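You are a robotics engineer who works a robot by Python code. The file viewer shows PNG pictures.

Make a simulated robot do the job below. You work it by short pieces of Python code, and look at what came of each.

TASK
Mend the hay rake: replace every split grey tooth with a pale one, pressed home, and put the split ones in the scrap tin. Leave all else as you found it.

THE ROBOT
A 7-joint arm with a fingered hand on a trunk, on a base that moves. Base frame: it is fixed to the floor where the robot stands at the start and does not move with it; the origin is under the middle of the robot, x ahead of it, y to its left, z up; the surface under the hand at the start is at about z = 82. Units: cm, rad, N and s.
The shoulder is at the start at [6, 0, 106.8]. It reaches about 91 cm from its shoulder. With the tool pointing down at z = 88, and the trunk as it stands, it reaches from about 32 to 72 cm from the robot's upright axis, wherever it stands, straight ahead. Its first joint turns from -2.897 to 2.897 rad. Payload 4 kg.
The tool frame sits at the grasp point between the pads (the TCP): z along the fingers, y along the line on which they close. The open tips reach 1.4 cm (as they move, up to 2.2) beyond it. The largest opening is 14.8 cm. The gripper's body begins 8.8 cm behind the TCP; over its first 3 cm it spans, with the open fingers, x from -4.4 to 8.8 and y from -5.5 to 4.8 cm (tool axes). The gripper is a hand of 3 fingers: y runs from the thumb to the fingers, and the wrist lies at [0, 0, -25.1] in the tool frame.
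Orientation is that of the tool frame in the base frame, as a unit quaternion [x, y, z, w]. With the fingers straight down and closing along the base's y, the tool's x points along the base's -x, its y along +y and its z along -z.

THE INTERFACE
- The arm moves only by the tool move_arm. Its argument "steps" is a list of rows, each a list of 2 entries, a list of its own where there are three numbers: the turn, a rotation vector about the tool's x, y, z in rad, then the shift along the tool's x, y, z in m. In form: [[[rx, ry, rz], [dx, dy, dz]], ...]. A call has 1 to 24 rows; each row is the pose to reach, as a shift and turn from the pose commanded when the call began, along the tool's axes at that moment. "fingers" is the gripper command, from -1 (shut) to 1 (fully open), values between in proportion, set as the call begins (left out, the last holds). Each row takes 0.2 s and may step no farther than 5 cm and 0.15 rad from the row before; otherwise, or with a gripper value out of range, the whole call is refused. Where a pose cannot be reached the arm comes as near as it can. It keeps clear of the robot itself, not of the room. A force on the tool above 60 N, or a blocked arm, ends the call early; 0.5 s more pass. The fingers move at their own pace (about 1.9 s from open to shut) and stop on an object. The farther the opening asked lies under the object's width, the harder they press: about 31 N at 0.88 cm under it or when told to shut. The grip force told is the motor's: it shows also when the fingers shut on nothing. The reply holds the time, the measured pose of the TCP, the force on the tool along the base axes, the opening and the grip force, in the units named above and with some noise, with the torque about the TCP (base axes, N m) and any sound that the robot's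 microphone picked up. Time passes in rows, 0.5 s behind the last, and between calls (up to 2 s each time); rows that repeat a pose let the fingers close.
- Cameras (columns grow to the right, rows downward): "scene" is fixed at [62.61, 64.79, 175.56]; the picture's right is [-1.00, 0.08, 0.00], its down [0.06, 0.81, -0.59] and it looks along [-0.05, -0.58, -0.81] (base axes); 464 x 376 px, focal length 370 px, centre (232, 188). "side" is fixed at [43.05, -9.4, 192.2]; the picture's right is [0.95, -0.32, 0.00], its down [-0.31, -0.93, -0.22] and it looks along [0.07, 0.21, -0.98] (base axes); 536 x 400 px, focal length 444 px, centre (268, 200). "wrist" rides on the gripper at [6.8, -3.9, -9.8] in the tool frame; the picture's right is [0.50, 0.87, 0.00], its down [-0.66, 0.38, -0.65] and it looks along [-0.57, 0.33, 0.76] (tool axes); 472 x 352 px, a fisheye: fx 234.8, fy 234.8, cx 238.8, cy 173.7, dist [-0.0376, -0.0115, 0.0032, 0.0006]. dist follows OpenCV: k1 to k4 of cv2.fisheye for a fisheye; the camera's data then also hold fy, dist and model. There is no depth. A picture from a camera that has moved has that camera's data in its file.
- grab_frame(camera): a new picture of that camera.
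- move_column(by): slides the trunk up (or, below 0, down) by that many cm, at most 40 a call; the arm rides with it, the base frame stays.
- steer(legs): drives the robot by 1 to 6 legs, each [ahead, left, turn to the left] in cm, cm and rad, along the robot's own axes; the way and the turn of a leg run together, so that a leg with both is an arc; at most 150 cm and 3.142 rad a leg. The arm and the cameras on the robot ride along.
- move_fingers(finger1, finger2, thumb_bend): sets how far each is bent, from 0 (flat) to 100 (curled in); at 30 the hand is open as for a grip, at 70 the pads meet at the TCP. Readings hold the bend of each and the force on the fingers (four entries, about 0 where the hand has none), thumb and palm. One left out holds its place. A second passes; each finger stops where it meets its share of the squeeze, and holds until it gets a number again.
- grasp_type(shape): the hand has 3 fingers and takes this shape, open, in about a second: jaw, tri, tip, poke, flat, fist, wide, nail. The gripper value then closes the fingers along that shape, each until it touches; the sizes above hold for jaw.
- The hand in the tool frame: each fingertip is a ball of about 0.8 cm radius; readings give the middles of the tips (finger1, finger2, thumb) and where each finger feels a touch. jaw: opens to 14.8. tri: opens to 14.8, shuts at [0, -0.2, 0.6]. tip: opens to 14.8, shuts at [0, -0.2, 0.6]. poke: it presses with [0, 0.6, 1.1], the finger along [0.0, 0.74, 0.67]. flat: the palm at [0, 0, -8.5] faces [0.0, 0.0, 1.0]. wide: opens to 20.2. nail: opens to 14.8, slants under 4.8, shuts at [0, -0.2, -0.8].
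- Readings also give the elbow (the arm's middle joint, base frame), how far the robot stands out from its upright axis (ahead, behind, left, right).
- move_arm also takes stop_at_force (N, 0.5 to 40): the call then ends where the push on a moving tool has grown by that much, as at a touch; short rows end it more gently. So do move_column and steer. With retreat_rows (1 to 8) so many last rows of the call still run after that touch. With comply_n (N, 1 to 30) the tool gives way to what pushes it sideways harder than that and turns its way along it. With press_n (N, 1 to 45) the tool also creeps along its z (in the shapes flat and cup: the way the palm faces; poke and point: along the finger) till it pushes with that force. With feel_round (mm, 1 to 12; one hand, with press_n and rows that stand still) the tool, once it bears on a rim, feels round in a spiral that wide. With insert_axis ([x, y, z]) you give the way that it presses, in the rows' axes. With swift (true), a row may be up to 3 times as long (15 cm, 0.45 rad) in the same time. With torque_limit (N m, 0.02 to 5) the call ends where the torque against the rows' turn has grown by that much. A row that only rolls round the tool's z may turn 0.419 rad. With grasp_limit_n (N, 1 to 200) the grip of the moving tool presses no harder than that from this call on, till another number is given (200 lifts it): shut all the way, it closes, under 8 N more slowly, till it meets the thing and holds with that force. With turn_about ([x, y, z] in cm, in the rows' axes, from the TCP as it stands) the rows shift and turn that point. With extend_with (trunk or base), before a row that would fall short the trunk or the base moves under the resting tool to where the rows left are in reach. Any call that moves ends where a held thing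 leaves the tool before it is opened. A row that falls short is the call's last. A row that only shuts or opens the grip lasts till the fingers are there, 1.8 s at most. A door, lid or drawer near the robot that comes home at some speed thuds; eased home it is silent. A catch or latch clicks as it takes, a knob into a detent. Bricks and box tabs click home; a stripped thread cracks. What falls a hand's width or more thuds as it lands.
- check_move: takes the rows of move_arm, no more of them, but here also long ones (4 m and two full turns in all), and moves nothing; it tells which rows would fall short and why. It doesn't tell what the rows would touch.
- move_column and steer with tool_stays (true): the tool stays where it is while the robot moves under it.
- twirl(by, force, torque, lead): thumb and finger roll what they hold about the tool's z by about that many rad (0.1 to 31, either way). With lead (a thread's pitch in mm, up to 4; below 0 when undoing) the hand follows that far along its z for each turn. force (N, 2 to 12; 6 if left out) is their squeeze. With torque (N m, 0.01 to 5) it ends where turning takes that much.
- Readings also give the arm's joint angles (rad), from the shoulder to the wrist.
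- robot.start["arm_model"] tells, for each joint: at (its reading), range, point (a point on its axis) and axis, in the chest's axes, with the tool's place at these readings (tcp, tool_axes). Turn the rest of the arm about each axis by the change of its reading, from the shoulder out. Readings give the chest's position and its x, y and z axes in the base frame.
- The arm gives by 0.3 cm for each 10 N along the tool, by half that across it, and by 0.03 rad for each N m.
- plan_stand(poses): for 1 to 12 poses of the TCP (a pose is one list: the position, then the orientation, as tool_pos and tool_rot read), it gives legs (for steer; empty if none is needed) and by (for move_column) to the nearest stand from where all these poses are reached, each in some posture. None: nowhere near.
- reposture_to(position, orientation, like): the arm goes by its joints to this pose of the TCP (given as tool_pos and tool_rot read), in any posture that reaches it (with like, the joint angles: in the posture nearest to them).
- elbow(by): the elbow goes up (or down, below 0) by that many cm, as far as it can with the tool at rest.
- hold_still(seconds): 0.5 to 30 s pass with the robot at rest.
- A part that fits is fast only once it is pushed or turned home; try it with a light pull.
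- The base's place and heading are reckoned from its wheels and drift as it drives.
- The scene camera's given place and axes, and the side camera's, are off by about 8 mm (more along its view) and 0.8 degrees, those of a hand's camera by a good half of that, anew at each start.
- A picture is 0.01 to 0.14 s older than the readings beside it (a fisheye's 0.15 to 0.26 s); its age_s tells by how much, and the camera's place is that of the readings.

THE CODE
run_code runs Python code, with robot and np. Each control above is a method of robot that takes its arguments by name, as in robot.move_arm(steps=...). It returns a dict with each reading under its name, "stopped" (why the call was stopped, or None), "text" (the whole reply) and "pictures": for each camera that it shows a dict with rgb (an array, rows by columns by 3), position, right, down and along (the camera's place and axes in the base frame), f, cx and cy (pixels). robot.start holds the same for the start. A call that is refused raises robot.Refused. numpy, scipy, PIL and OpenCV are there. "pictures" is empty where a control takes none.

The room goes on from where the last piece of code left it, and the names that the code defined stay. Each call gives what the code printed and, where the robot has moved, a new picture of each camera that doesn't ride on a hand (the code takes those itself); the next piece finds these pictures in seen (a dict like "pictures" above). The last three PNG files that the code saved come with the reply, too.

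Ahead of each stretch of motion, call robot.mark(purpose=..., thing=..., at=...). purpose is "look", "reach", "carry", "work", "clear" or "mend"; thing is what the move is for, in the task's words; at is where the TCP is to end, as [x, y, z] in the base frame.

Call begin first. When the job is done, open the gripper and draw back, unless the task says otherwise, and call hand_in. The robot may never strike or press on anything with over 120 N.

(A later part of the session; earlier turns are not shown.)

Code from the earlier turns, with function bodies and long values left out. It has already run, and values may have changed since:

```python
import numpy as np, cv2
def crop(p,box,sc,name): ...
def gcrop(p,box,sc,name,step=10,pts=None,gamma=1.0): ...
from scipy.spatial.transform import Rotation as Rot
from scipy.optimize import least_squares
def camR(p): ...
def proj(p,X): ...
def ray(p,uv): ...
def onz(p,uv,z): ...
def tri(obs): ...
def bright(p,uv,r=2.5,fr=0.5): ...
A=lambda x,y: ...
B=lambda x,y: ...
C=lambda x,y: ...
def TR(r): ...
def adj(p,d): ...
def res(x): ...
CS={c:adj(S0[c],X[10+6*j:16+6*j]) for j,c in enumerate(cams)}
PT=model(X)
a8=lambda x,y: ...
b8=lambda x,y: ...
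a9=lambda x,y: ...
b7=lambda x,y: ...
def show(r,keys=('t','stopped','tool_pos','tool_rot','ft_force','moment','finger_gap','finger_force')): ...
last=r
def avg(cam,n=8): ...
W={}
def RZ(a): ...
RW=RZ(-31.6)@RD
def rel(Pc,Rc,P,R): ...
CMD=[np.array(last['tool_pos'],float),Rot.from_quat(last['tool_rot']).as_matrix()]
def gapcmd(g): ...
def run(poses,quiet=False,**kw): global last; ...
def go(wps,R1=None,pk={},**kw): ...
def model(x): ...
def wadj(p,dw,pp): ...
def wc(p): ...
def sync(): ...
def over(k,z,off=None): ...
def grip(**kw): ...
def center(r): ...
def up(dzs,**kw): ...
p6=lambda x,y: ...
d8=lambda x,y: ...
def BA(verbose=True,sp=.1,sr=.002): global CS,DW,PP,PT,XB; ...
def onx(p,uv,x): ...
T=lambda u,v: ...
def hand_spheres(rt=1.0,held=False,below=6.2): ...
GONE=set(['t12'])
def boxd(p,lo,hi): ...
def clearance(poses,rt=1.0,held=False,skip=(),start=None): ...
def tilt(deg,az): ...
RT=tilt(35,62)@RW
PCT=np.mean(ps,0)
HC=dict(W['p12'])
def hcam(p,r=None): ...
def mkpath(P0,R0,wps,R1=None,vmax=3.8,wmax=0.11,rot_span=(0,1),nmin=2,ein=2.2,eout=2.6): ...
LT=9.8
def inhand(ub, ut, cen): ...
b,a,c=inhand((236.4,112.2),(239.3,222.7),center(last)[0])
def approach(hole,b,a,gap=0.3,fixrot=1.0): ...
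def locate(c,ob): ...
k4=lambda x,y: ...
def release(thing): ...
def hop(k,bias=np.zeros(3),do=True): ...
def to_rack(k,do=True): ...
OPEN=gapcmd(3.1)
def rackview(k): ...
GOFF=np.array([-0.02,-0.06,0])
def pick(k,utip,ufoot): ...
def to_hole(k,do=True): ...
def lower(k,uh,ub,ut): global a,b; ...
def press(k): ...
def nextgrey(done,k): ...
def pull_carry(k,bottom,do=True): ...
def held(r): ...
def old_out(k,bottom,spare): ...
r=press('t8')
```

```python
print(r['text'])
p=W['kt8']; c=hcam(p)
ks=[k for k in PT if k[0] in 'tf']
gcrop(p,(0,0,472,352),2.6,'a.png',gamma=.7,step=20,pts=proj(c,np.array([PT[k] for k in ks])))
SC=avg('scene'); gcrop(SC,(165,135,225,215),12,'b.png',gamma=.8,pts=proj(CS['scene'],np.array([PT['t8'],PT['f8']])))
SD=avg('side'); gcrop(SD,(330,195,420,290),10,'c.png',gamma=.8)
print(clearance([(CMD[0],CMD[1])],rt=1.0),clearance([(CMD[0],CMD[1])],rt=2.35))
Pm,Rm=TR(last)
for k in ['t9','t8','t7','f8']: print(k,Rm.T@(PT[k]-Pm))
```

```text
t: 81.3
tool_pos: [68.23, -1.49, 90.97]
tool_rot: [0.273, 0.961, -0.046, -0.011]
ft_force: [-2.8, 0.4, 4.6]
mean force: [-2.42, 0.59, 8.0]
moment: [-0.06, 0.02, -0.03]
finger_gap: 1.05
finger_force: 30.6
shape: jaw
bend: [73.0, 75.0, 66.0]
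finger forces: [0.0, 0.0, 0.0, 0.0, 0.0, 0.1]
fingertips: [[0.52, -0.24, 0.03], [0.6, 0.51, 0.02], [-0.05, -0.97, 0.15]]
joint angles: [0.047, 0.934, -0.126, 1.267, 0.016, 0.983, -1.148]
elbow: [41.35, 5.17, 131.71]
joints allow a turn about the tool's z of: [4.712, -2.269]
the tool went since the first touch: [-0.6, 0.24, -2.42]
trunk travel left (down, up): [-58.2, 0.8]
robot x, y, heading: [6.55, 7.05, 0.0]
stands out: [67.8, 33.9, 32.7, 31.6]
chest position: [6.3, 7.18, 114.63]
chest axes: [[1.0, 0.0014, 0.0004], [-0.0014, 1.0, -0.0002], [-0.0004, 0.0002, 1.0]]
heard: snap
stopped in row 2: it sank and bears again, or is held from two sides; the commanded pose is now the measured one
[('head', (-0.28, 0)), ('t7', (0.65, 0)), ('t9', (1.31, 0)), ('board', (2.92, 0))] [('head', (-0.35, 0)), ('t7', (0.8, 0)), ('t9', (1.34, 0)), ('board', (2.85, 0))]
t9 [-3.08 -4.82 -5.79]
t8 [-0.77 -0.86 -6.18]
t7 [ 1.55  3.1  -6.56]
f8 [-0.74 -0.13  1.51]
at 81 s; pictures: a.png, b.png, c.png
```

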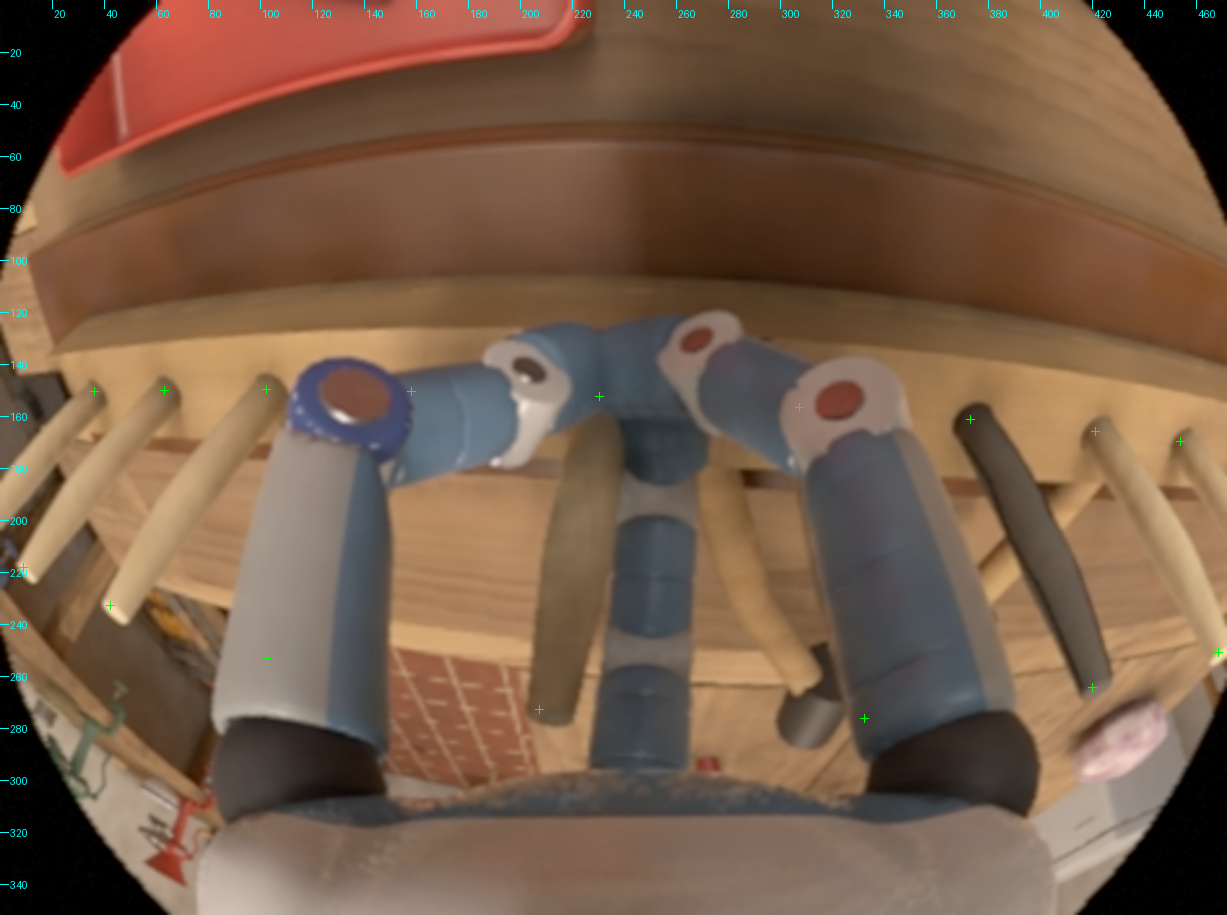

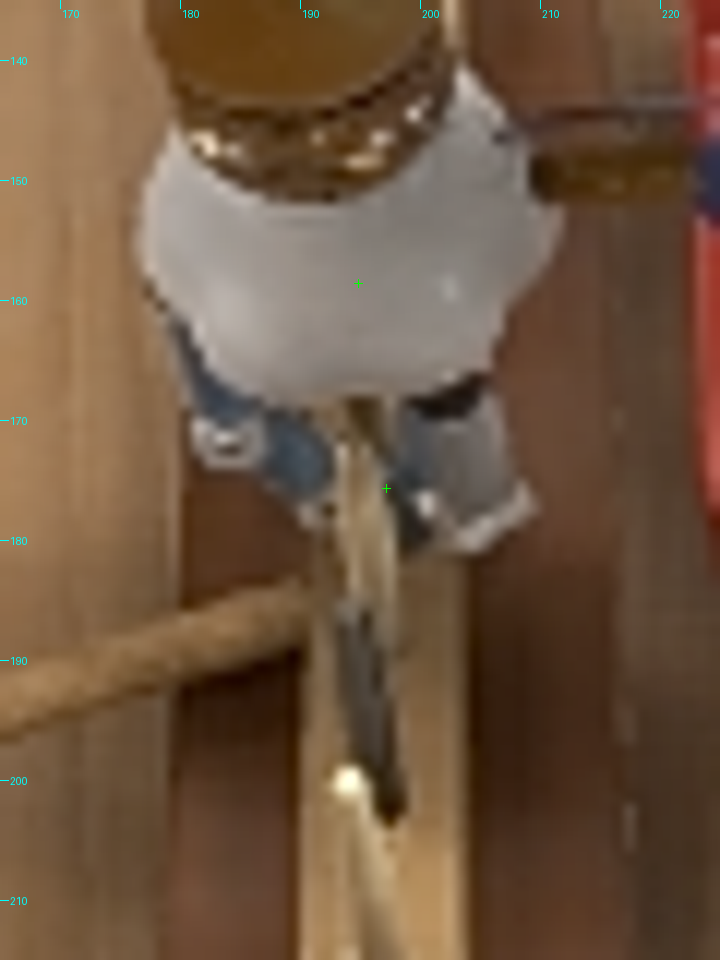

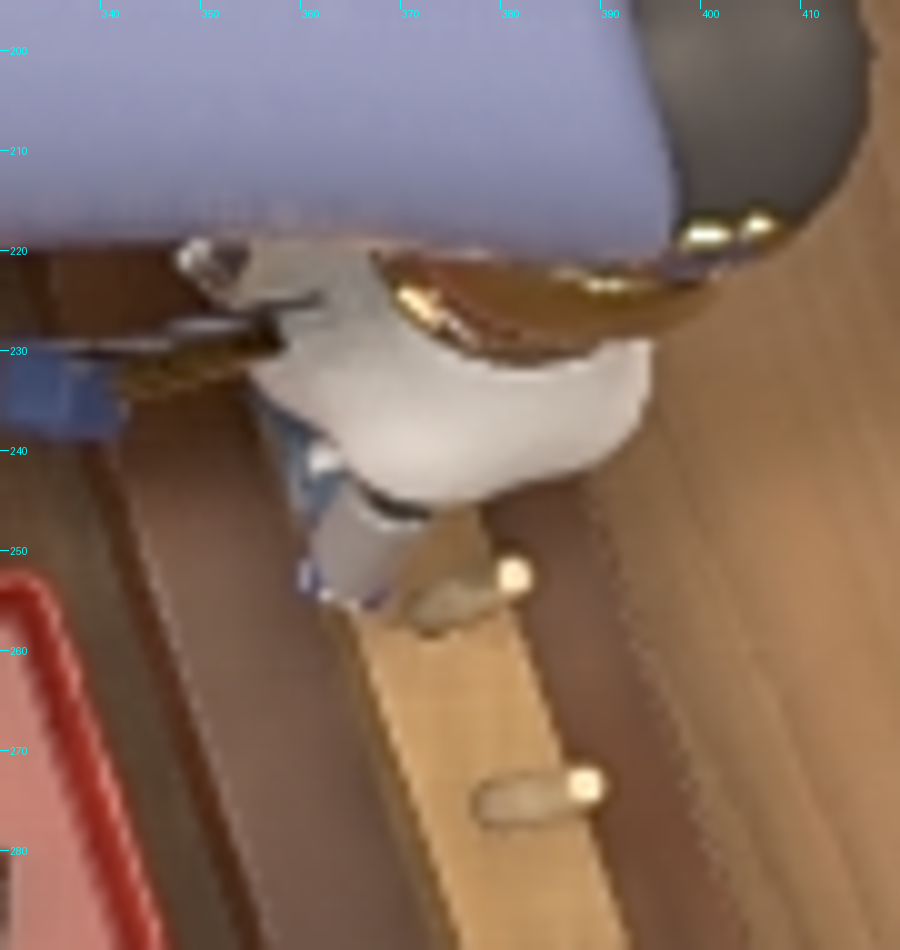

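```python
robot.mark(purpose='mend',thing='fingers slipped off the pressed pale tooth',at=[68.7,-2.0,93.5])
r=run([(CMD[0]+[0,0,.6],CMD[1]),(CMD[0]+[0,0,1.2],CMD[1])]); print(r['fingertips'],r['finger forces'])
c0=CMD[0].copy(); R0_=CMD[1].copy(); cen=over('t8',93.6)
sl=lambda q: R0_@Rot.from_rotvec(q*Rot.from_matrix(R0_.T@RW).as_rotvec()).as_matrix()
pre=[(c0+[0,0,.1],R0_),(c0+[0,0,.3],R0_),((c0+cen)/2+[0,0,.2],sl(.5)),(cen+[0,0,.6],RW),(np.r_[cen[:2],96.5],RW),(np.r_[cen[:2],99.0],RW)]
e=over('t6',93.65)+[.03,0,0]; u=np.array([0,1,0])
mid=mkpath(pre[-1][0],RW,[np.r_[(cen+u*1.2)[:2],100.2],np.r_[(e-u*1.2)[:2],100.2],np.r_[e[:2],99.0]],RW,vmax=3.0,ein=1.6,eout=1.6)
post=[(np.r_[e[:2],z],RW) for z in (97.0,95.2,94.1,e[2])]
GONE.discard('t8')
path=pre+mid+post; print(len(path),clearance(path[2:],rt=2.35,start=path[1]))
robot.mark(purpose='reach',thing='split grey tooth',at=e.tolist())
r=run(path,fingers=OPEN); print([l for l in r['text'].split('\n') if 'heard' in l],r['fingertips'])
W['dt6']=p=avg('wrist',8)
gcrop(p,(0,70,472,250),2.6,'a.png',gamma=.7,step=20,pts=proj(hcam(p),np.array([PT[k] for k in ks])))
```

```text
t=82.1 | stopped=None | tool_pos=[68.25, -1.77, 91.77] | tool_rot=[0.273, 0.961, -0.045, -0.011] | ft_force=[-3.1, 1.1, -2.0] | moment=[0.02, 0.02, -0.01] | finger_gap=1.02 | finger_force=30.8
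  rows 2 err [ 0.02 -0.28 -0.4 ] roterr [ 0.11 -0.03 -0.  ]
[[0.52, -0.24, 0.03], [0.6, 0.51, 0.02], [0.05, -1.08, 0.31]] [0.0, 0.1, 0.0, 0.0, 0.0, 0.1]
15 [('t8', (0.39, 0)), ('t5', (0.57, 12)), ('t7', (0.59, 1)), ('t9', (0.66, 2))]
t=85.5 | stopped=None | tool_pos=[69.24, 6.86, 93.49] | tool_rot=[0.272, 0.962, 0.0, 0.0] | ft_force=[-1.1, 0.4, 0.4] | moment=[0.0, -0.01, 0.01] | finger_gap=3.09 | finger_force=0.2
  rows 15 err [ 0.24 -0.29 -0.16] roterr [0.   0.   0.02]
[] [[2.04, 1.1, 0.61], [-2.12, 1.27, 0.58], [0.0, -2.28, 0.56]]
at 86 s; pictures: scene, side, a.png
```

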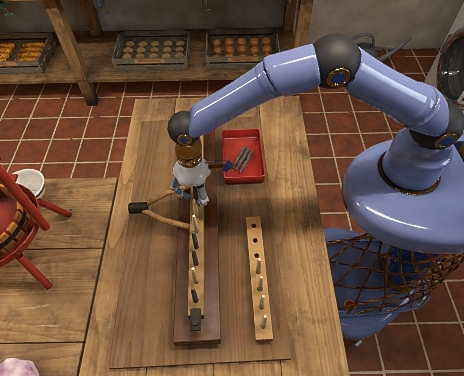

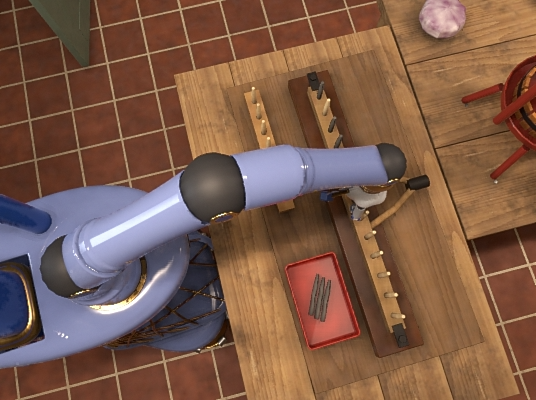

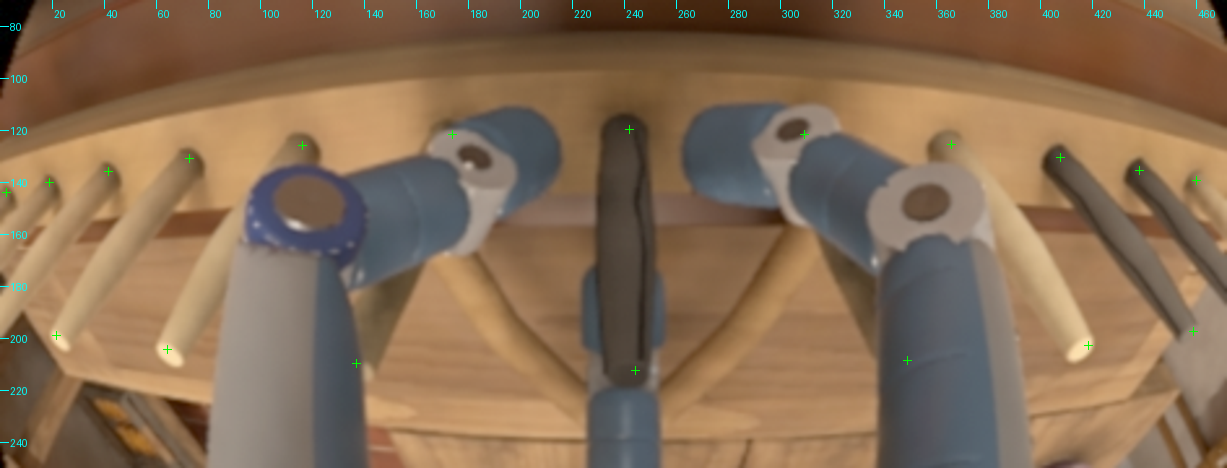

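```python
for i in range(7):
    PT['r%d'%i]=PT['r%d'%i]+[.17,-.02,0]; PT['g%d'%i]=PT['g%d'%i]+[.17,-.02,0]
def to_rack(k,do=True):
    hv=over(k,94.6); c0=CMD[0].copy()
    path=mkpath(c0,CMD[1],[c0+[.8,3,5],[hv[0],hv[1]-7,97.6],[hv[0],hv[1]-1.3,96.8],hv],RW,rot_span=(0.05,.75),wmax=.13,vmax=4.3,eout=2.4)
    path+=[(np.r_[hv[:2],z],RW) for z in (92.6,90.8,89.6,89.2)]
    cl=clearance(path,rt=2.35); print(len(path),cl); assert cl[0][1][0]>.4 and len(path)<=24
    if do:
        robot.mark(purpose='reach',thing='pale tooth',at=over(k,89.1).tolist())
        return run(path)
def rackview(k):
    W['d'+k]=p=avg('wrist',8)
    gcrop(p,(190,100,290,235),7,'b.png',gamma=.75,step=5,pts=proj(HC,np.array([GOFF+[0,0,3.8],GOFF+[0,0,-3.62]])))
for bt in ([53.6,-19.3,84.6],[50.9,-13.2,84.6],[51.3,-18.8,84.4]):
    drop=np.array(bt)-RT@[0,0,6.1]; print(bt,clearance([(drop,RT)],rt=2.35,held=True,start=(drop,RT)))
old_out('t6',[53.6,-19.3,84.6],'r3')
```

```text
[53.6, -19.3, 84.6] [('tin', (1.01, 0)), ('floor', (1.85, 0)), ('board', (2.79, 0)), ('head', (3.7, 0))]
[50.9, -13.2, 84.6] [('tin', (1.28, 0)), ('floor', (1.85, 0)), ('board', (4.62, 0)), ('head', (6.31, 0))]
[51.3, -18.8, 84.4] [('tin', (1.42, 0)), ('floor', (1.65, 0)), ('board', (4.21, 0)), ('head', (5.88, 0))]
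15 [('t5', (1.4, 0)), ('t7', (1.49, 0)), ('tin', (1.68, 9)), ('floor', (1.85, 9))] [('tin', (1.01, 0)), ('board', (2.79, 0)), ('head', (3.7, 0)), ('t10', (4.92, 0))]
t=87.7 | stopped=None | tool_pos=[69.24, 6.82, 93.45] | tool_rot=[0.272, 0.962, 0.0, 0.0] | ft_force=[-0.3, -0.7, 0.4] | moment=[0.04, 0.02, -0.02] | finger_gap=0.75 | finger_force=21.8
  tips [[0.98, 0.62, 0.56], [-0.89, 0.52, 0.5], [0.0, -0.94, 0.58]] [19.1, 18.4, 0.1, 0.0, 19.7, 0.0] [68.0, 69.0, 68.0]
(array([0.07, 0.1 ]), np.float64(1.0462323186949432), np.float64(0.5466666666666667)) [-0.15, -0.5, 0.31]
15 [('t5', (1.4, 0)), ('t7', (1.49, 0)), ('tin', (1.68, 9)), ('floor', (1.85, 9))] [('tin', (1.01, 0)), ('board', (2.79, 0)), ('head', (3.7, 0)), ('t10', (4.92, 0))]
t=91.8 | stopped=None | tool_pos=[55.56, -16.42, 89.37] | tool_rot=[0.257, 0.918, -0.294, -0.066] | ft_force=[1.2, -0.1, -0.4] | moment=[-0.01, 0.02, 0.0] | finger_gap=0.82 | finger_force=21.5
  rows 15 err [ 0.32 -0.21 -0.23] roterr [0.09 0.35 0.21]
['heard: pop'] [22.4, 20.8, 0.0, 0.0, 20.4, 0.0]
t=93.2 | stopped=None | tool_pos=[55.56, -16.41, 89.37] | tool_rot=[0.257, 0.918, -0.294, -0.066] | ft_force=[0.5, 0.4, 0.1] | moment=[0.02, 0.01, 0.01] | finger_gap=2.99 | finger_force=0.0
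[]
17 [('r2', (0.55, 16)), ('r3', (0.72, 13)), ('tin', (1.55, 0)), ('rack', (2.2, 16))]
t=97.0 | stopped=None | tool_pos=[54.37, 26.77, 88.92] | tool_rot=[0.273, 0.962, 0.001, 0.0] | ft_force=[-0.8, 0.1, -0.4] | moment=[-0.02, -0.02, 0.02] | finger_gap=3.05 | finger_force=0.1
  rows 17 err [ 0.25 -0.27 -0.28] roterr [ 0.11 -0.03 -0.09]
at 97 s; pictures: scene, side, c.png, b.png
```

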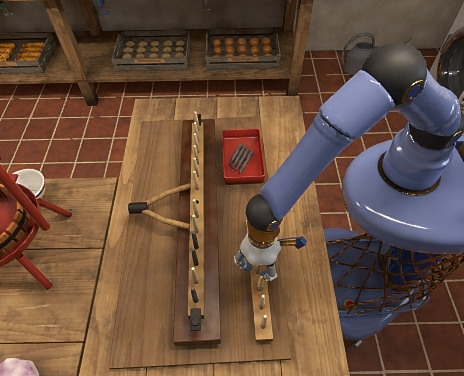

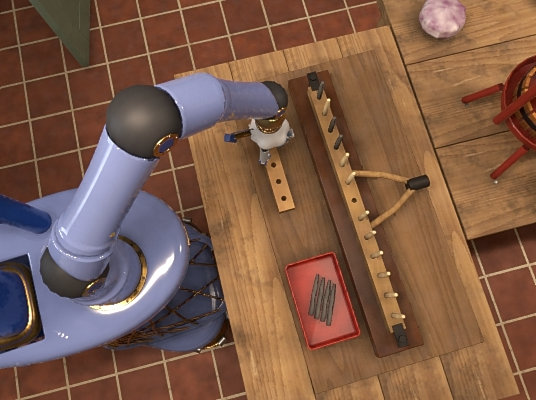

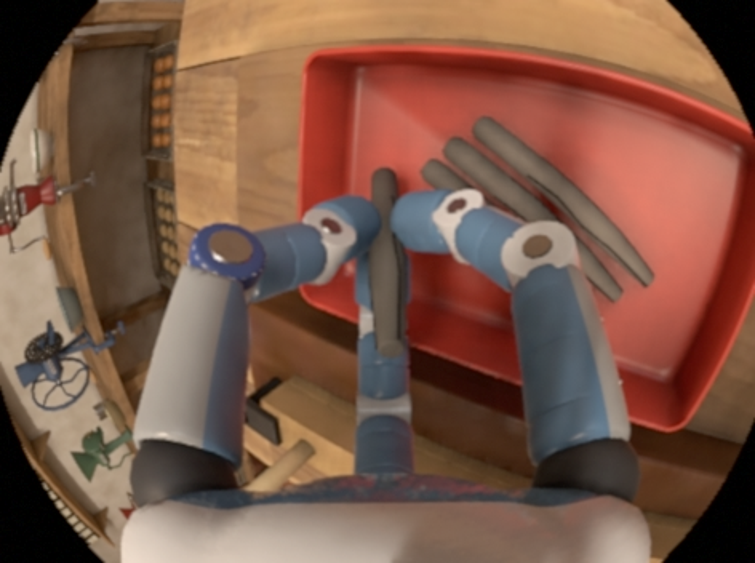

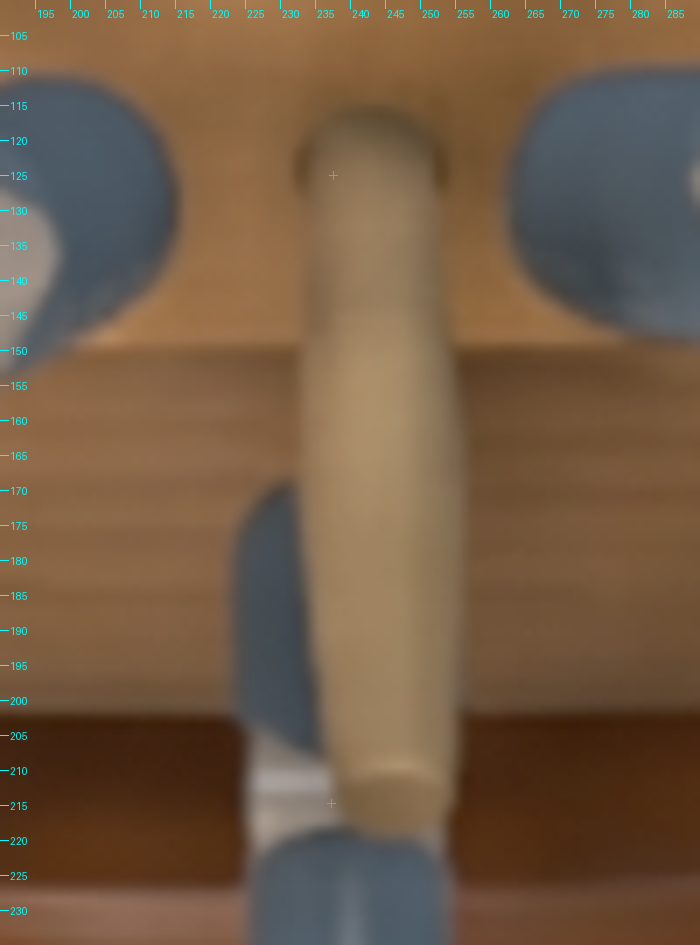

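```python
GOFF=np.array([0.01,0.0,0]); print(proj(HC,np.array([GOFF+[0,0,3.8],GOFF+[0,0,-3.62]])))
def anchor(k,utip,ufoot,H=7.42):
    # tooth seen from the grip pose: solve its place in the tool frame, then re-anchor the book-kept pose
    g=('g' if k[0]=='r' else 'f')+k[1:]
    def f(x): return np.r_[(proj(HC,x)[0]-utip),(proj(HC,x+[0,0,H])[0]-ufoot)]
    x=least_squares(f,[0,0,-3.6]).x; true=PT[k]-CMD[1]@x
    print('tooth in tool',x,'true-CMD',true-CMD[0],'read-CMD',np.array(last['tool_pos'])-CMD[0]); return x,true
x,true=anchor('r3',(246,214.8),(242.8,124.3))
CMD[0]=true.copy()
e=over('r3',CMD[0][2]); print(e-CMD[0])
r=run([(e,CMD[1])])
r=grip(); print(center(r),r.get('mean force')); assert held(r); GONE.add('r3')
to_hole('t6')
```

```text
[[238.69 125.08]
 [238.94 214.79]]
tooth in tool [ 0.25  0.19 -3.71] true-CMD [ 0.1  -0.35 -0.19] read-CMD [ 0.25 -0.27 -0.28]
[-0.1   0.28  0.  ]
t=97.5 | stopped=None | tool_pos=[54.23, 27.12, 89.07] | tool_rot=[0.273, 0.962, 0.001, 0.0] | ft_force=[-0.2, -0.5, -0.3] | moment=[-0.02, -0.01, -0.03] | finger_gap=3.05 | finger_force=0.2
  rows 1 err [0.11 0.15 0.06] roterr [ 0.11 -0.03 -0.09]
t=99.2 | stopped=None | tool_pos=[54.13, 27.04, 89.0] | tool_rot=[0.273, 0.962, 0.001, 0.0] | ft_force=[0.6, -0.1, -0.5] | moment=[-0.01, -0.02, 0.01] | finger_gap=0.86 | finger_force=31.5
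  tips [[0.9, 0.63, 0.44], [-1.02, 0.49, 0.48], [-0.02, -0.99, 0.56]] [27.8, 26.9, 0.0, 0.0, 28.1, 0.0] [69.0, 69.0, 68.0]
(array([-0.03,  0.08]), np.float64(1.074263190127522), np.float64(0.49333333333333335)) [0.1, 0.04, 0.11]
12 [('r2', (1.3, 0)), ('rack', (1.55, 0)), ('t5', (1.56, 8)), ('t7', (1.56, 8))]
t=102.1 | stopped=None | tool_pos=[69.12, 7.18, 98.23] | tool_rot=[0.273, 0.962, 0.001, -0.001] | ft_force=[0.2, -0.4, -0.2] | moment=[-0.03, -0.03, 0.0] | finger_gap=0.95 | finger_force=31.8
  rows 12 err [0.15 0.1  0.03] roterr [ 0.14  0.08 -0.09]
(array([0.01, 0.13]), np.float64(1.0190790559388279), np.float64(0.4266666666666667))
at 102 s; pictures: scene, side, a.png, b.png, c.png
```

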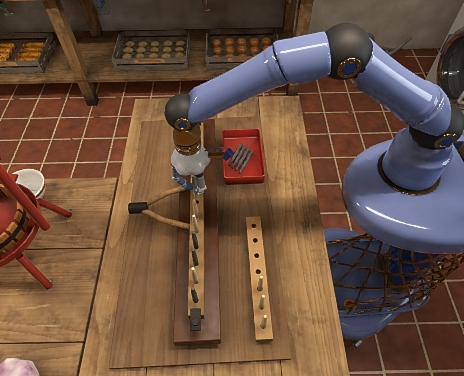

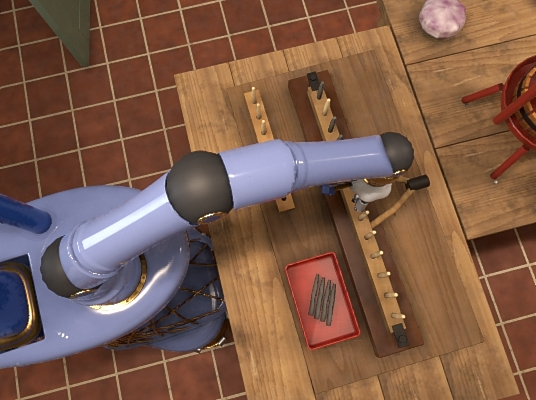

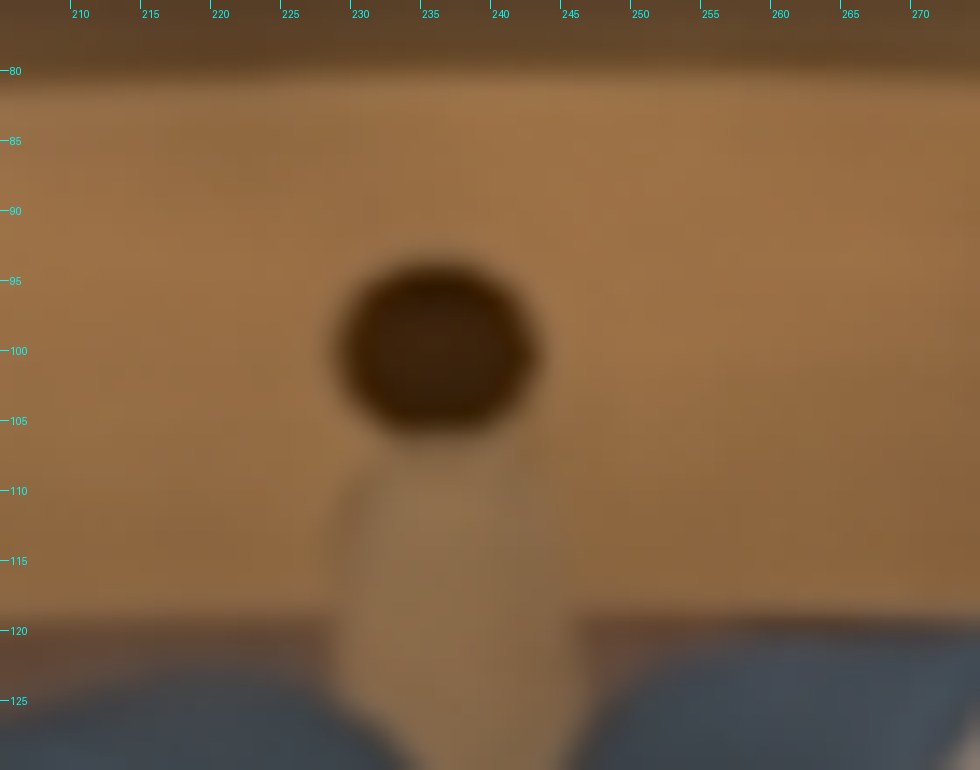

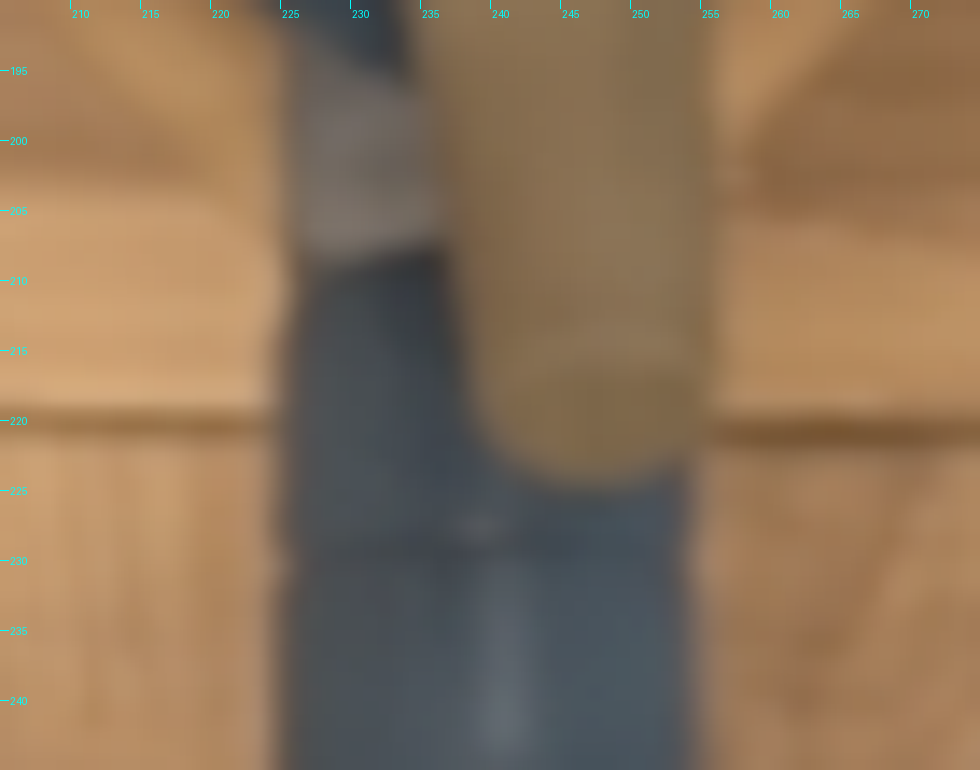

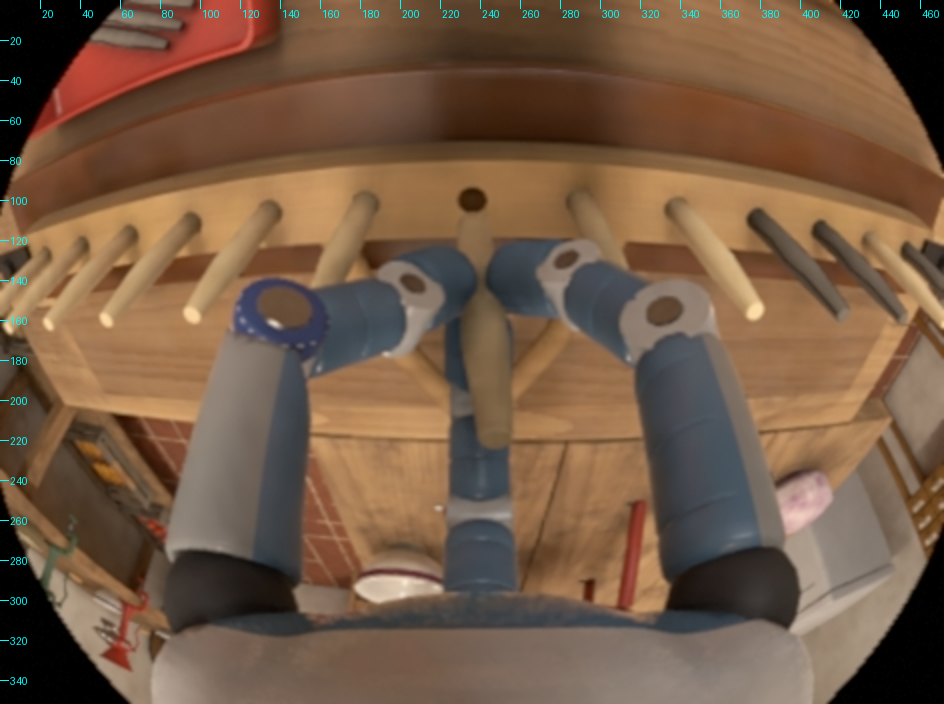

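```python
def lower(k,uh,ub,ut):
    global b,a
    b,a,c=inhand(ub,ut,center(last)[0]); Pm,Rm=TR(last)
    hole=onz(hcam(W['i'+k]),uh,PT['f12'][2]); print('b',b,'a',a,'hole',hole,'bottom',Pm+Rm@b,'model',PT['f'+k[1:]])
    Pn,Rn=approach(hole,b,a,gap=.4); print('move',Pn-CMD[0])
    P0_,R0_=CMD[0].copy(),CMD[1].copy(); rv=Rot.from_matrix(R0_.T@Rn).as_rotvec()
    path=[(np.r_[(P0_+(Pn-P0_)*q)[:2],P0_[2]+(Pn[2]-P0_[2])*w],R0_@Rot.from_rotvec(rv*q).as_matrix()) for q,w in [(.5,.25),(.9,.62),(1,.9),(1,1)]]
    r=run(path)
    W['j'+k]=p=avg('wrist',12)
    gcrop(p,(205,85,275,135),14,'a.png',gamma=.7,step=5,pts=proj(HC,np.array([b,b+a*.4])))
    gcrop(p,(205,190,275,245),8,'b.png',gamma=.7,step=5,pts=proj(HC,np.array([b-a*LT])))
    print(proj(HC,np.array([b,b+a*.4])))
lower('t6',(236.1,99.9),(236.5,112.8),(247.2,220.3))
```

```text
b [-0.17 -0.08  5.89] a [-0.03 -0.04  1.  ] hole [69.38  6.99 89.49] bottom [69.22  7.04 92.34] model [68.96  7.09 89.49]
move [ 0.21 -0.34 -2.46]
t=103.4 | stopped=None | tool_pos=[69.05, 6.83, 95.77] | tool_rot=[0.273, 0.962, 0.021, -0.012] | ft_force=[-0.2, -0.3, 0.0] | moment=[0.01, -0.03, 0.01] | finger_gap=0.95 | finger_force=30.8
  rows 4 err [-0.13  0.08  0.03] roterr [-0.06  0.21 -0.08]
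[[236.5  112.8 ]
 [236.27 110.53]]
at 103 s; pictures: scene, side, a.png, b.png
```

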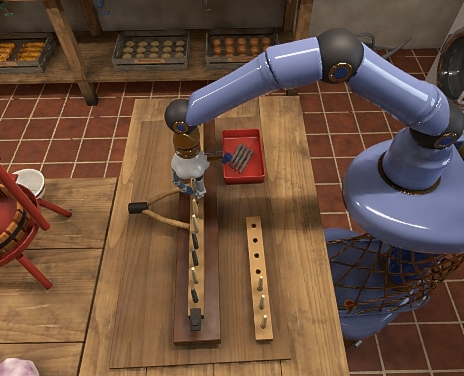

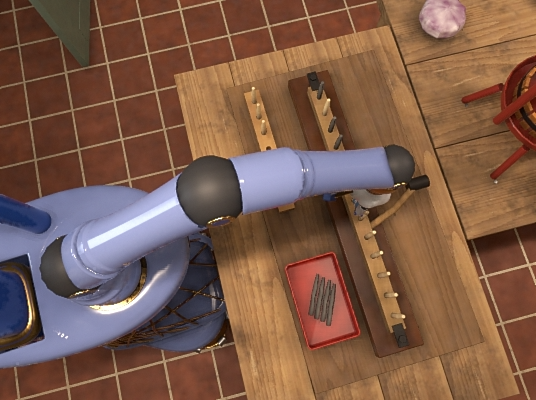

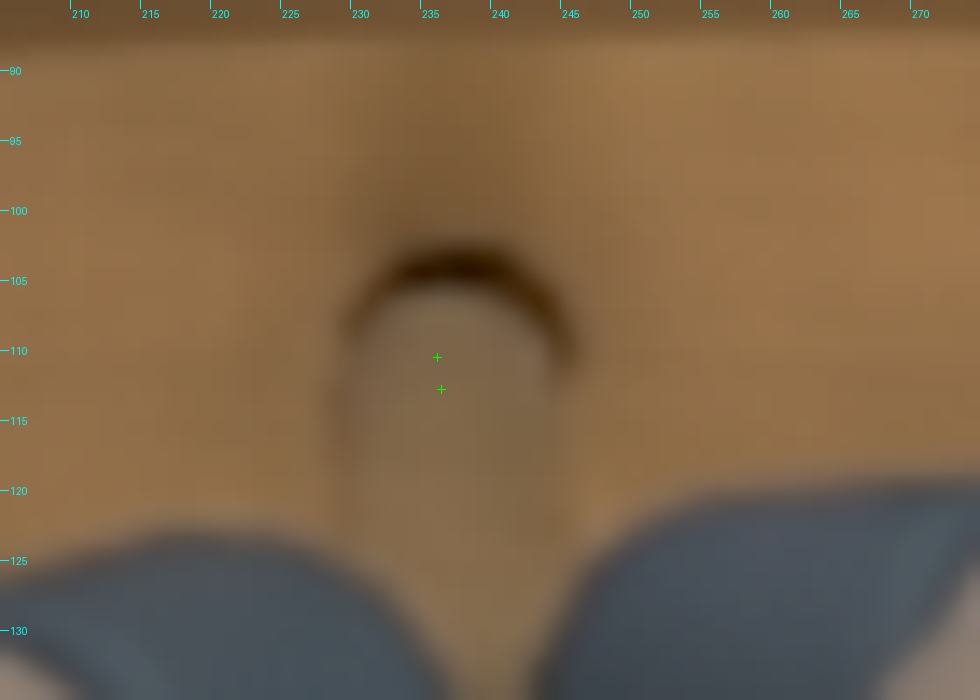

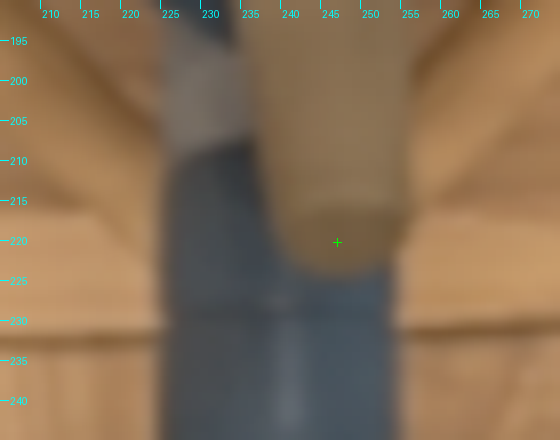

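```python
def press(k,F=18):
    robot.mark(purpose='work',thing='pale tooth, pressed home',at=over(k,93.3).tolist())
    ax=CMD[1].T@np.array([0,0,-1.])
    r=run([(CMD[0],CMD[1])]*2,press_n=F,feel_round=3,insert_axis=[float(v) for v in ax])
    print([l for l in r['text'].split('\n') if 'heard' in l or 'first touch' in l or 'mean' in l], 'tip z',(TR(r)[0]+TR(r)[1]@(b-a*LT))[2],r['finger forces'],center(r))
    W['k'+k]=p=avg('wrist',12)
    gcrop(p,(0,70,472,245),2.6,'b.png',gamma=.8,step=20,pts=proj(HC,np.array([b-a*LT])))
    return r
r=press('t6')
```

```text
t=106.6 | stopped=stopped in row 2: it sank and bears again, or is held from two sides; the commanded pose is now the measured one | tool_pos=[69.18, 7.0, 93.45] | tool_rot=[0.273, 0.962, 0.022, -0.011] | ft_force=[-3.0, 0.6, 3.5] | moment=[-0.03, 0.05, -0.01] | finger_gap=0.91 | finger_force=30.7
  rows 2 err [ 0.    0.25 -2.29] roterr [ 0.02  0.07 -0.08]
['mean force: [-0.53, -0.04, 2.67]', 'the tool went since the first touch: [-0.03, 0.0, 0.01]', 'heard: snap'] tip z 97.36122741738536 [33.0, 28.2, 0.0, 0.0, 29.0, 0.0] (array([-0.02,  0.17]), np.float64(1.063565849304208), np.float64(0.45333333333333337))
at 107 s; pictures: scene, side, b.png
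```

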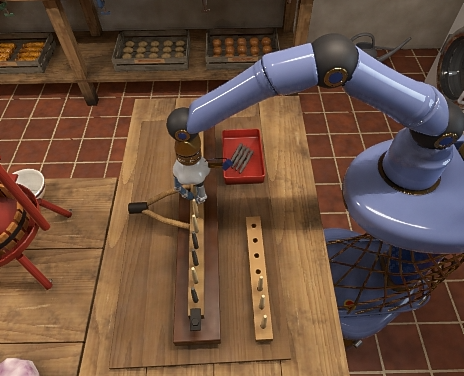

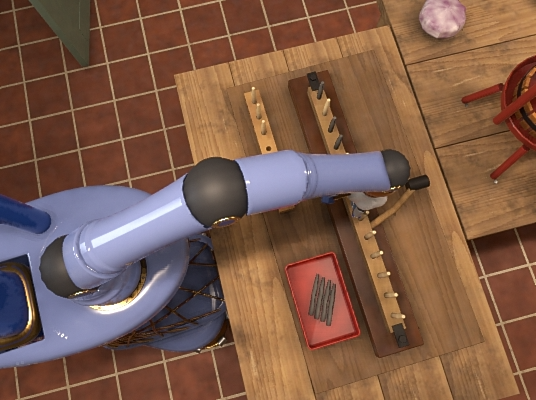

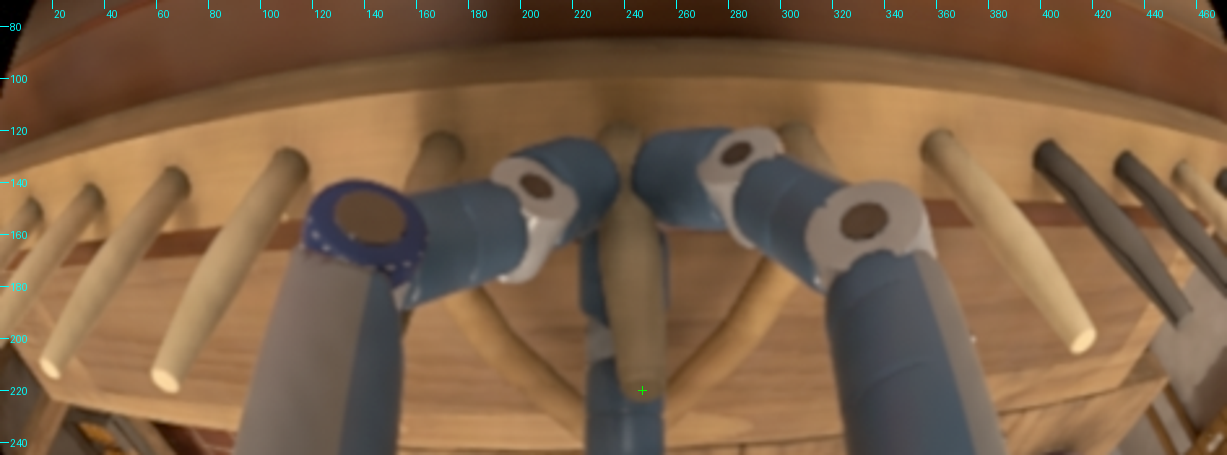

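```python
p=W['kt6']; k26=lambda x,y:(x/2.6,70+y/2.6)
ob={'t9':bright(p,k26(50,367),r=5),'t4':bright(p,k26(1083,341),r=6),'f8':k26(290,166),'f9':k26(177,183),'f4':k26(938,148),'f3':k26(1046,156),'f7':k26(444,151)}
q,dx,mx=locate(hcam(p),ob); print(dx,mx)
print('t8',onx(q,bright(p,k26(165,379),r=6),PT['t8'][0]),'t6',onx(q,(247,219.7),PT['t6'][0]),'t4',onx(q,ob['t4'],PT['t4'][0]),'t9',onx(q,ob['t9'],PT['t9'][0]))
Pm,Rm=TR(last); true=q['position']-Rm@PCT; print(true,CMD[0])
```

```text
[-0.17 -0.14 -0.12 -0.   -0.   -0.  ] 1.1368494737904868
t8 [68.72 -2.18 97.2 ] t6 [68.96  7.   97.27] t4 [69.2  16.33 97.21] t9 [68.6  -6.69 97.23]
[69.01  6.86 93.33] [69.18  7.   93.45]
at 107 s; pictures: none, as the robot has not moved
```

```python
CMD[0]=true.copy()
def hop(k,bias=np.zeros(3),do=True):
    c0=CMD[0].copy(); R0_=CMD[1].copy(); e=over(k,93.55)+bias; d=e-c0; d[2]=0; u=d/np.linalg.norm(d)
    top=100.1; rv=Rot.from_matrix(R0_.T@RW).as_rotvec()
    pre=[(np.r_[c0[:2],z],R0_@Rot.from_rotvec(rv*q).as_matrix()) for z,q in ((c0[2]+1.2,.4),(c0[2]+3.4,.8),(99.0,1))]
    mid=mkpath(pre[-1][0],RW,[np.r_[(c0+u*1.2)[:2],top],np.r_[(e-u*1.2)[:2],top],np.r_[e[:2],99.0]],RW,vmax=3.0,ein=1.6,eout=1.6)
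    post=[(np.r_[e[:2],z],RW) for z in (97.0,95.2,94.0,e[2])]
    path=pre+mid+post
    cl=clearance(path,rt=2.35); print(len(path),cl); assert cl[0][1][0]>.3
    if do:
        robot.mark(purpose='reach',thing='split grey tooth',at=e.tolist())
        return run(path)
def nextgrey(done,k):
    GONE.discard(done); hop(k,do=False)
    r=release('pale tooth'); show(r)
    r=hop(k)
    W['d'+k]=p=avg('wrist',8)
    gcrop(p,(190,100,290,235),7,'a.png',gamma=.6,step=5,pts=proj(HC,np.array([GOFF+[0,0,4.05],GOFF+[0,0,-3.65]])))
nextgrey('t6','t3')
```

```text
13 [('t7', (0.5, 1)), ('t6', (0.57, 1)), ('t2', (0.63, 12)), ('t4', (0.63, 10))]
t=108.0 | stopped=None | tool_pos=[69.27, 6.91, 93.11] | tool_rot=[0.272, 0.962, 0.021, -0.012] | ft_force=[-0.8, 0.7, 0.0] | moment=[0.01, 0.03, -0.03] | finger_gap=3.18 | finger_force=0.0
13 [('t7', (0.5, 1)), ('t6', (0.57, 1)), ('t2', (0.63, 12)), ('t4', (0.63, 10))]
t=111.0 | stopped=None | tool_pos=[69.42, 21.1, 93.32] | tool_rot=[0.273, 0.962, -0.002, 0.0] | ft_force=[0.1, 0.7, -0.1] | moment=[0.0, -0.01, -0.06] | finger_gap=3.13 | finger_force=0.0
  rows 13 err [ 0.09  0.21 -0.23] roterr [-0.22  0.06 -0.09]
at 111 s; pictures: scene, side, a.png
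```

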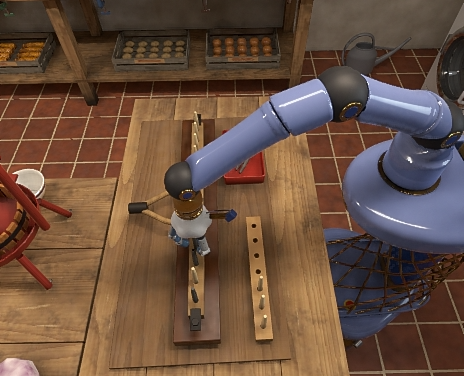

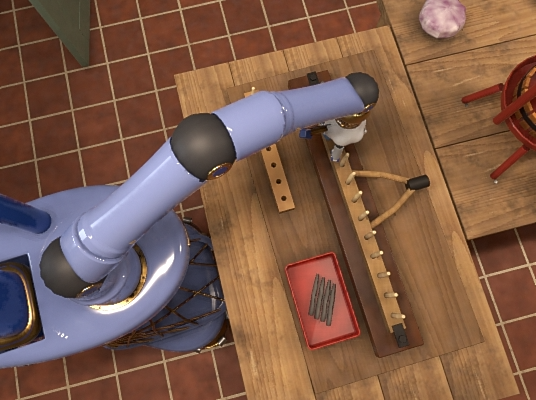

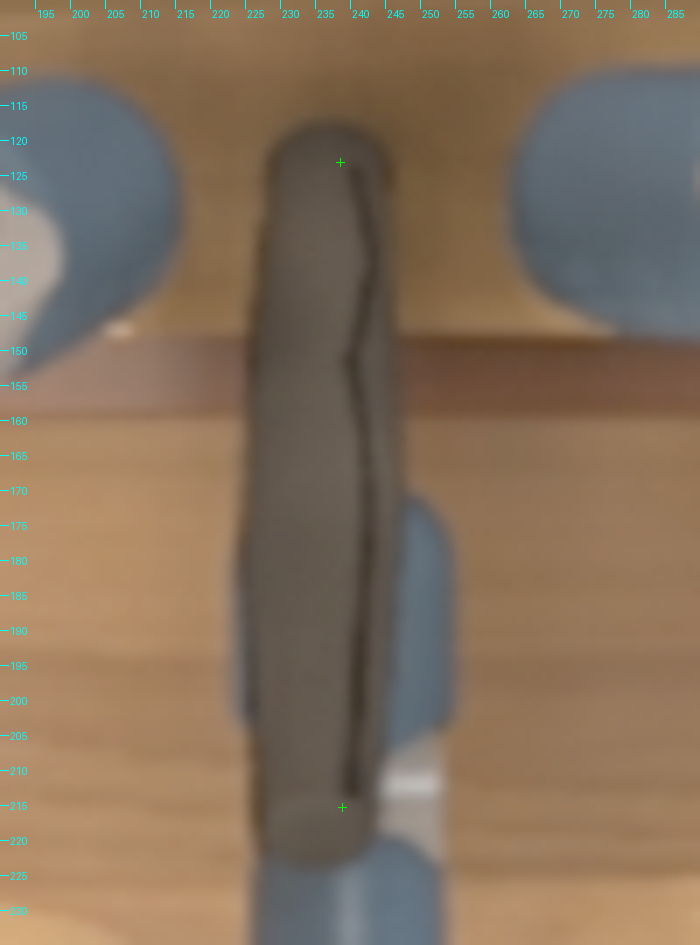

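```python
def grip_at(k,utip,ufoot):
    x,true=anchor(k,utip,ufoot,H=7.42 if k[0]=='r' else 7.72)
    CMD[0]=true.copy(); e=over(k,CMD[0][2]); print('shift',e-CMD[0])
    r=run([(e,CMD[1])]*3,fingers=-1,quiet=True); show(r); print('  ',r['finger forces'],center(r),r.get('mean force')); return r
def old_out(k,bottom,spare,utip,ufoot):
    pull_carry(k,bottom,do=False)
    r=grip_at(k,utip,ufoot); assert held(r)
    r=pull_carry(k,bottom); assert held(r)
    gcrop(avg('wrist',3),(0,0,472,352),1.6,'c.png',step=0,gamma=.8)
    assert np.abs(r['ft_force']).max()<3
    r=release('split grey tooth'); show(r); print([l for l in r['text'].split('\n') if 'heard' in l])
    r=to_rack(spare); rackview(spare)
old_out('t3',[50.7,-13.2,84.7],'r2',(235,219.3),(237,125))
```

```text
17 [('tin', (1.18, 11)), ('t2', (1.4, 0)), ('t4', (1.4, 0)), ('head', (1.95, 0))] [('tin', (1.24, 0)), ('board', (4.83, 0)), ('floor', (5.06, 0)), ('head', (6.53, 0))]
tooth in tool [-0.11 -0.1  -3.82] true-CMD [-0.05  0.15 -0.16] read-CMD [ 0.09  0.21 -0.23]
shift [ 0.05 -0.15  0.  ]
t=112.1 | stopped=None | tool_pos=[69.75, 20.73, 93.55] | tool_rot=[0.273, 0.962, -0.002, 0.001] | ft_force=[0.1, 0.1, 1.3] | moment=[0.02, 0.0, -0.02] | finger_gap=0.42 | finger_force=11.1
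   [1.8, 1.9, 0.0, 0.0, 1.9, 0.0] (array([0.03, 0.11]), np.float64(1.3001827727627415), np.float64(0.6766666666666667)) [0.32, -0.05, 0.52]
Traceback (most recent call last):
  File "code43", line 14, in <module>
    old_out('t3',[50.7,-13.2,84.7],'r2',(235,219.3),(237,125))
    ~~~~~~~^^^^^^^^^^^^^^^^^^^^^^^^^^^^^^^^^^^^^^^^^^^^^^^^^^^
  File "code43", line 8, in old_out
    r=grip_at(k,utip,ufoot); assert held(r)
                                    ~~~~^^^
AssertionError
at 112 s; pictures: scene, side
```

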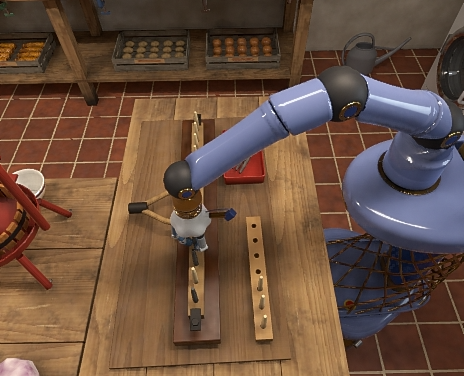

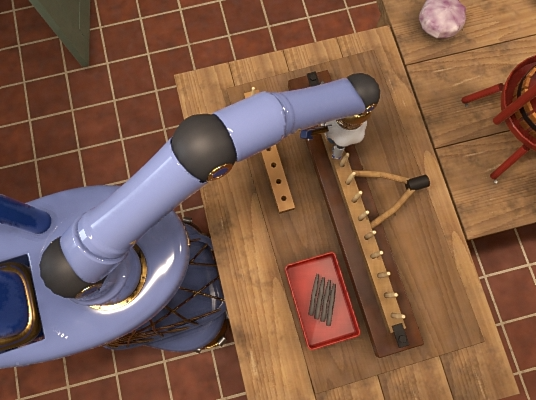

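```python
def finish_out(k,bottom,spare):
    r=pull_carry(k,bottom); assert held(r)
    gcrop(avg('wrist',3),(0,0,472,352),1.6,'c.png',step=0,gamma=.8)
    assert np.abs(r['ft_force']).max()<3
    r=release('split grey tooth'); show(r); print([l for l in r['text'].split('\n') if 'heard' in l])
    r=to_rack(spare); rackview(spare)
r=grip(); print(center(r),r.get('mean force')); assert held(r)
finish_out('t3',[50.7,-13.2,84.7],'r2')
```

```text
t=113.1 | stopped=None | tool_pos=[69.63, 20.8, 93.33] | tool_rot=[0.273, 0.962, -0.002, 0.0] | ft_force=[2.0, -1.0, -1.6] | moment=[0.03, -0.06, 0.03] | finger_gap=0.73 | finger_force=30.7
  tips [[0.95, 0.6, 0.63], [-0.91, 0.37, 0.59], [0.02, -0.97, 0.53]] [28.7, 28.8, 0.1, 0.1, 27.9, 0.0] [69.0, 69.0, 68.0]
(array([0.07, 0.06]), np.float64(1.0306066474954108), np.float64(0.5833333333333334)) [0.39, -0.22, 0.1]
17 [('tin', (1.18, 11)), ('t2', (1.31, 0)), ('t4', (1.31, 0)), ('head', (1.78, 0))] [('tin', (1.24, 0)), ('board', (4.83, 0)), ('floor', (5.06, 0)), ('head', (6.53, 0))]
t=117.5 | stopped=None | tool_pos=[52.62, -10.24, 89.95] | tool_rot=[0.259, 0.918, -0.293, -0.066] | ft_force=[0.6, -0.1, -0.5] | moment=[-0.03, 0.03, 0.0] | finger_gap=0.74 | finger_force=31.2
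  rows 17 err [ 0.28 -0.13  0.25] roterr [ 0.18  0.25 -0.01]
['heard: pop'] [31.3, 28.2, 0.1, 0.0, 29.2, 0.0]
t=118.9 | stopped=None | tool_pos=[52.62, -10.24, 89.97] | tool_rot=[0.259, 0.918, -0.293, -0.066] | ft_force=[-0.3, -0.2, 0.1] | moment=[0.01, -0.03, 0.01] | finger_gap=3.09 | finger_force=0.0
[]
17 [('r1', (0.58, 16)), ('r2', (0.77, 13)), ('tin', (1.75, 0)), ('rack', (2.2, 16))]
t=122.8 | stopped=None | tool_pos=[54.48, 31.47, 89.17] | tool_rot=[0.273, 0.962, 0.0, 0.002] | ft_force=[-0.6, -1.1, -0.8] | moment=[-0.03, 0.02, 0.02] | finger_gap=3.09 | finger_force=0.0
  rows 17 err [ 0.25 -0.   -0.03] roterr [-0.06 -0.22 -0.09]
at 123 s; pictures: scene, side, c.png, b.png
```

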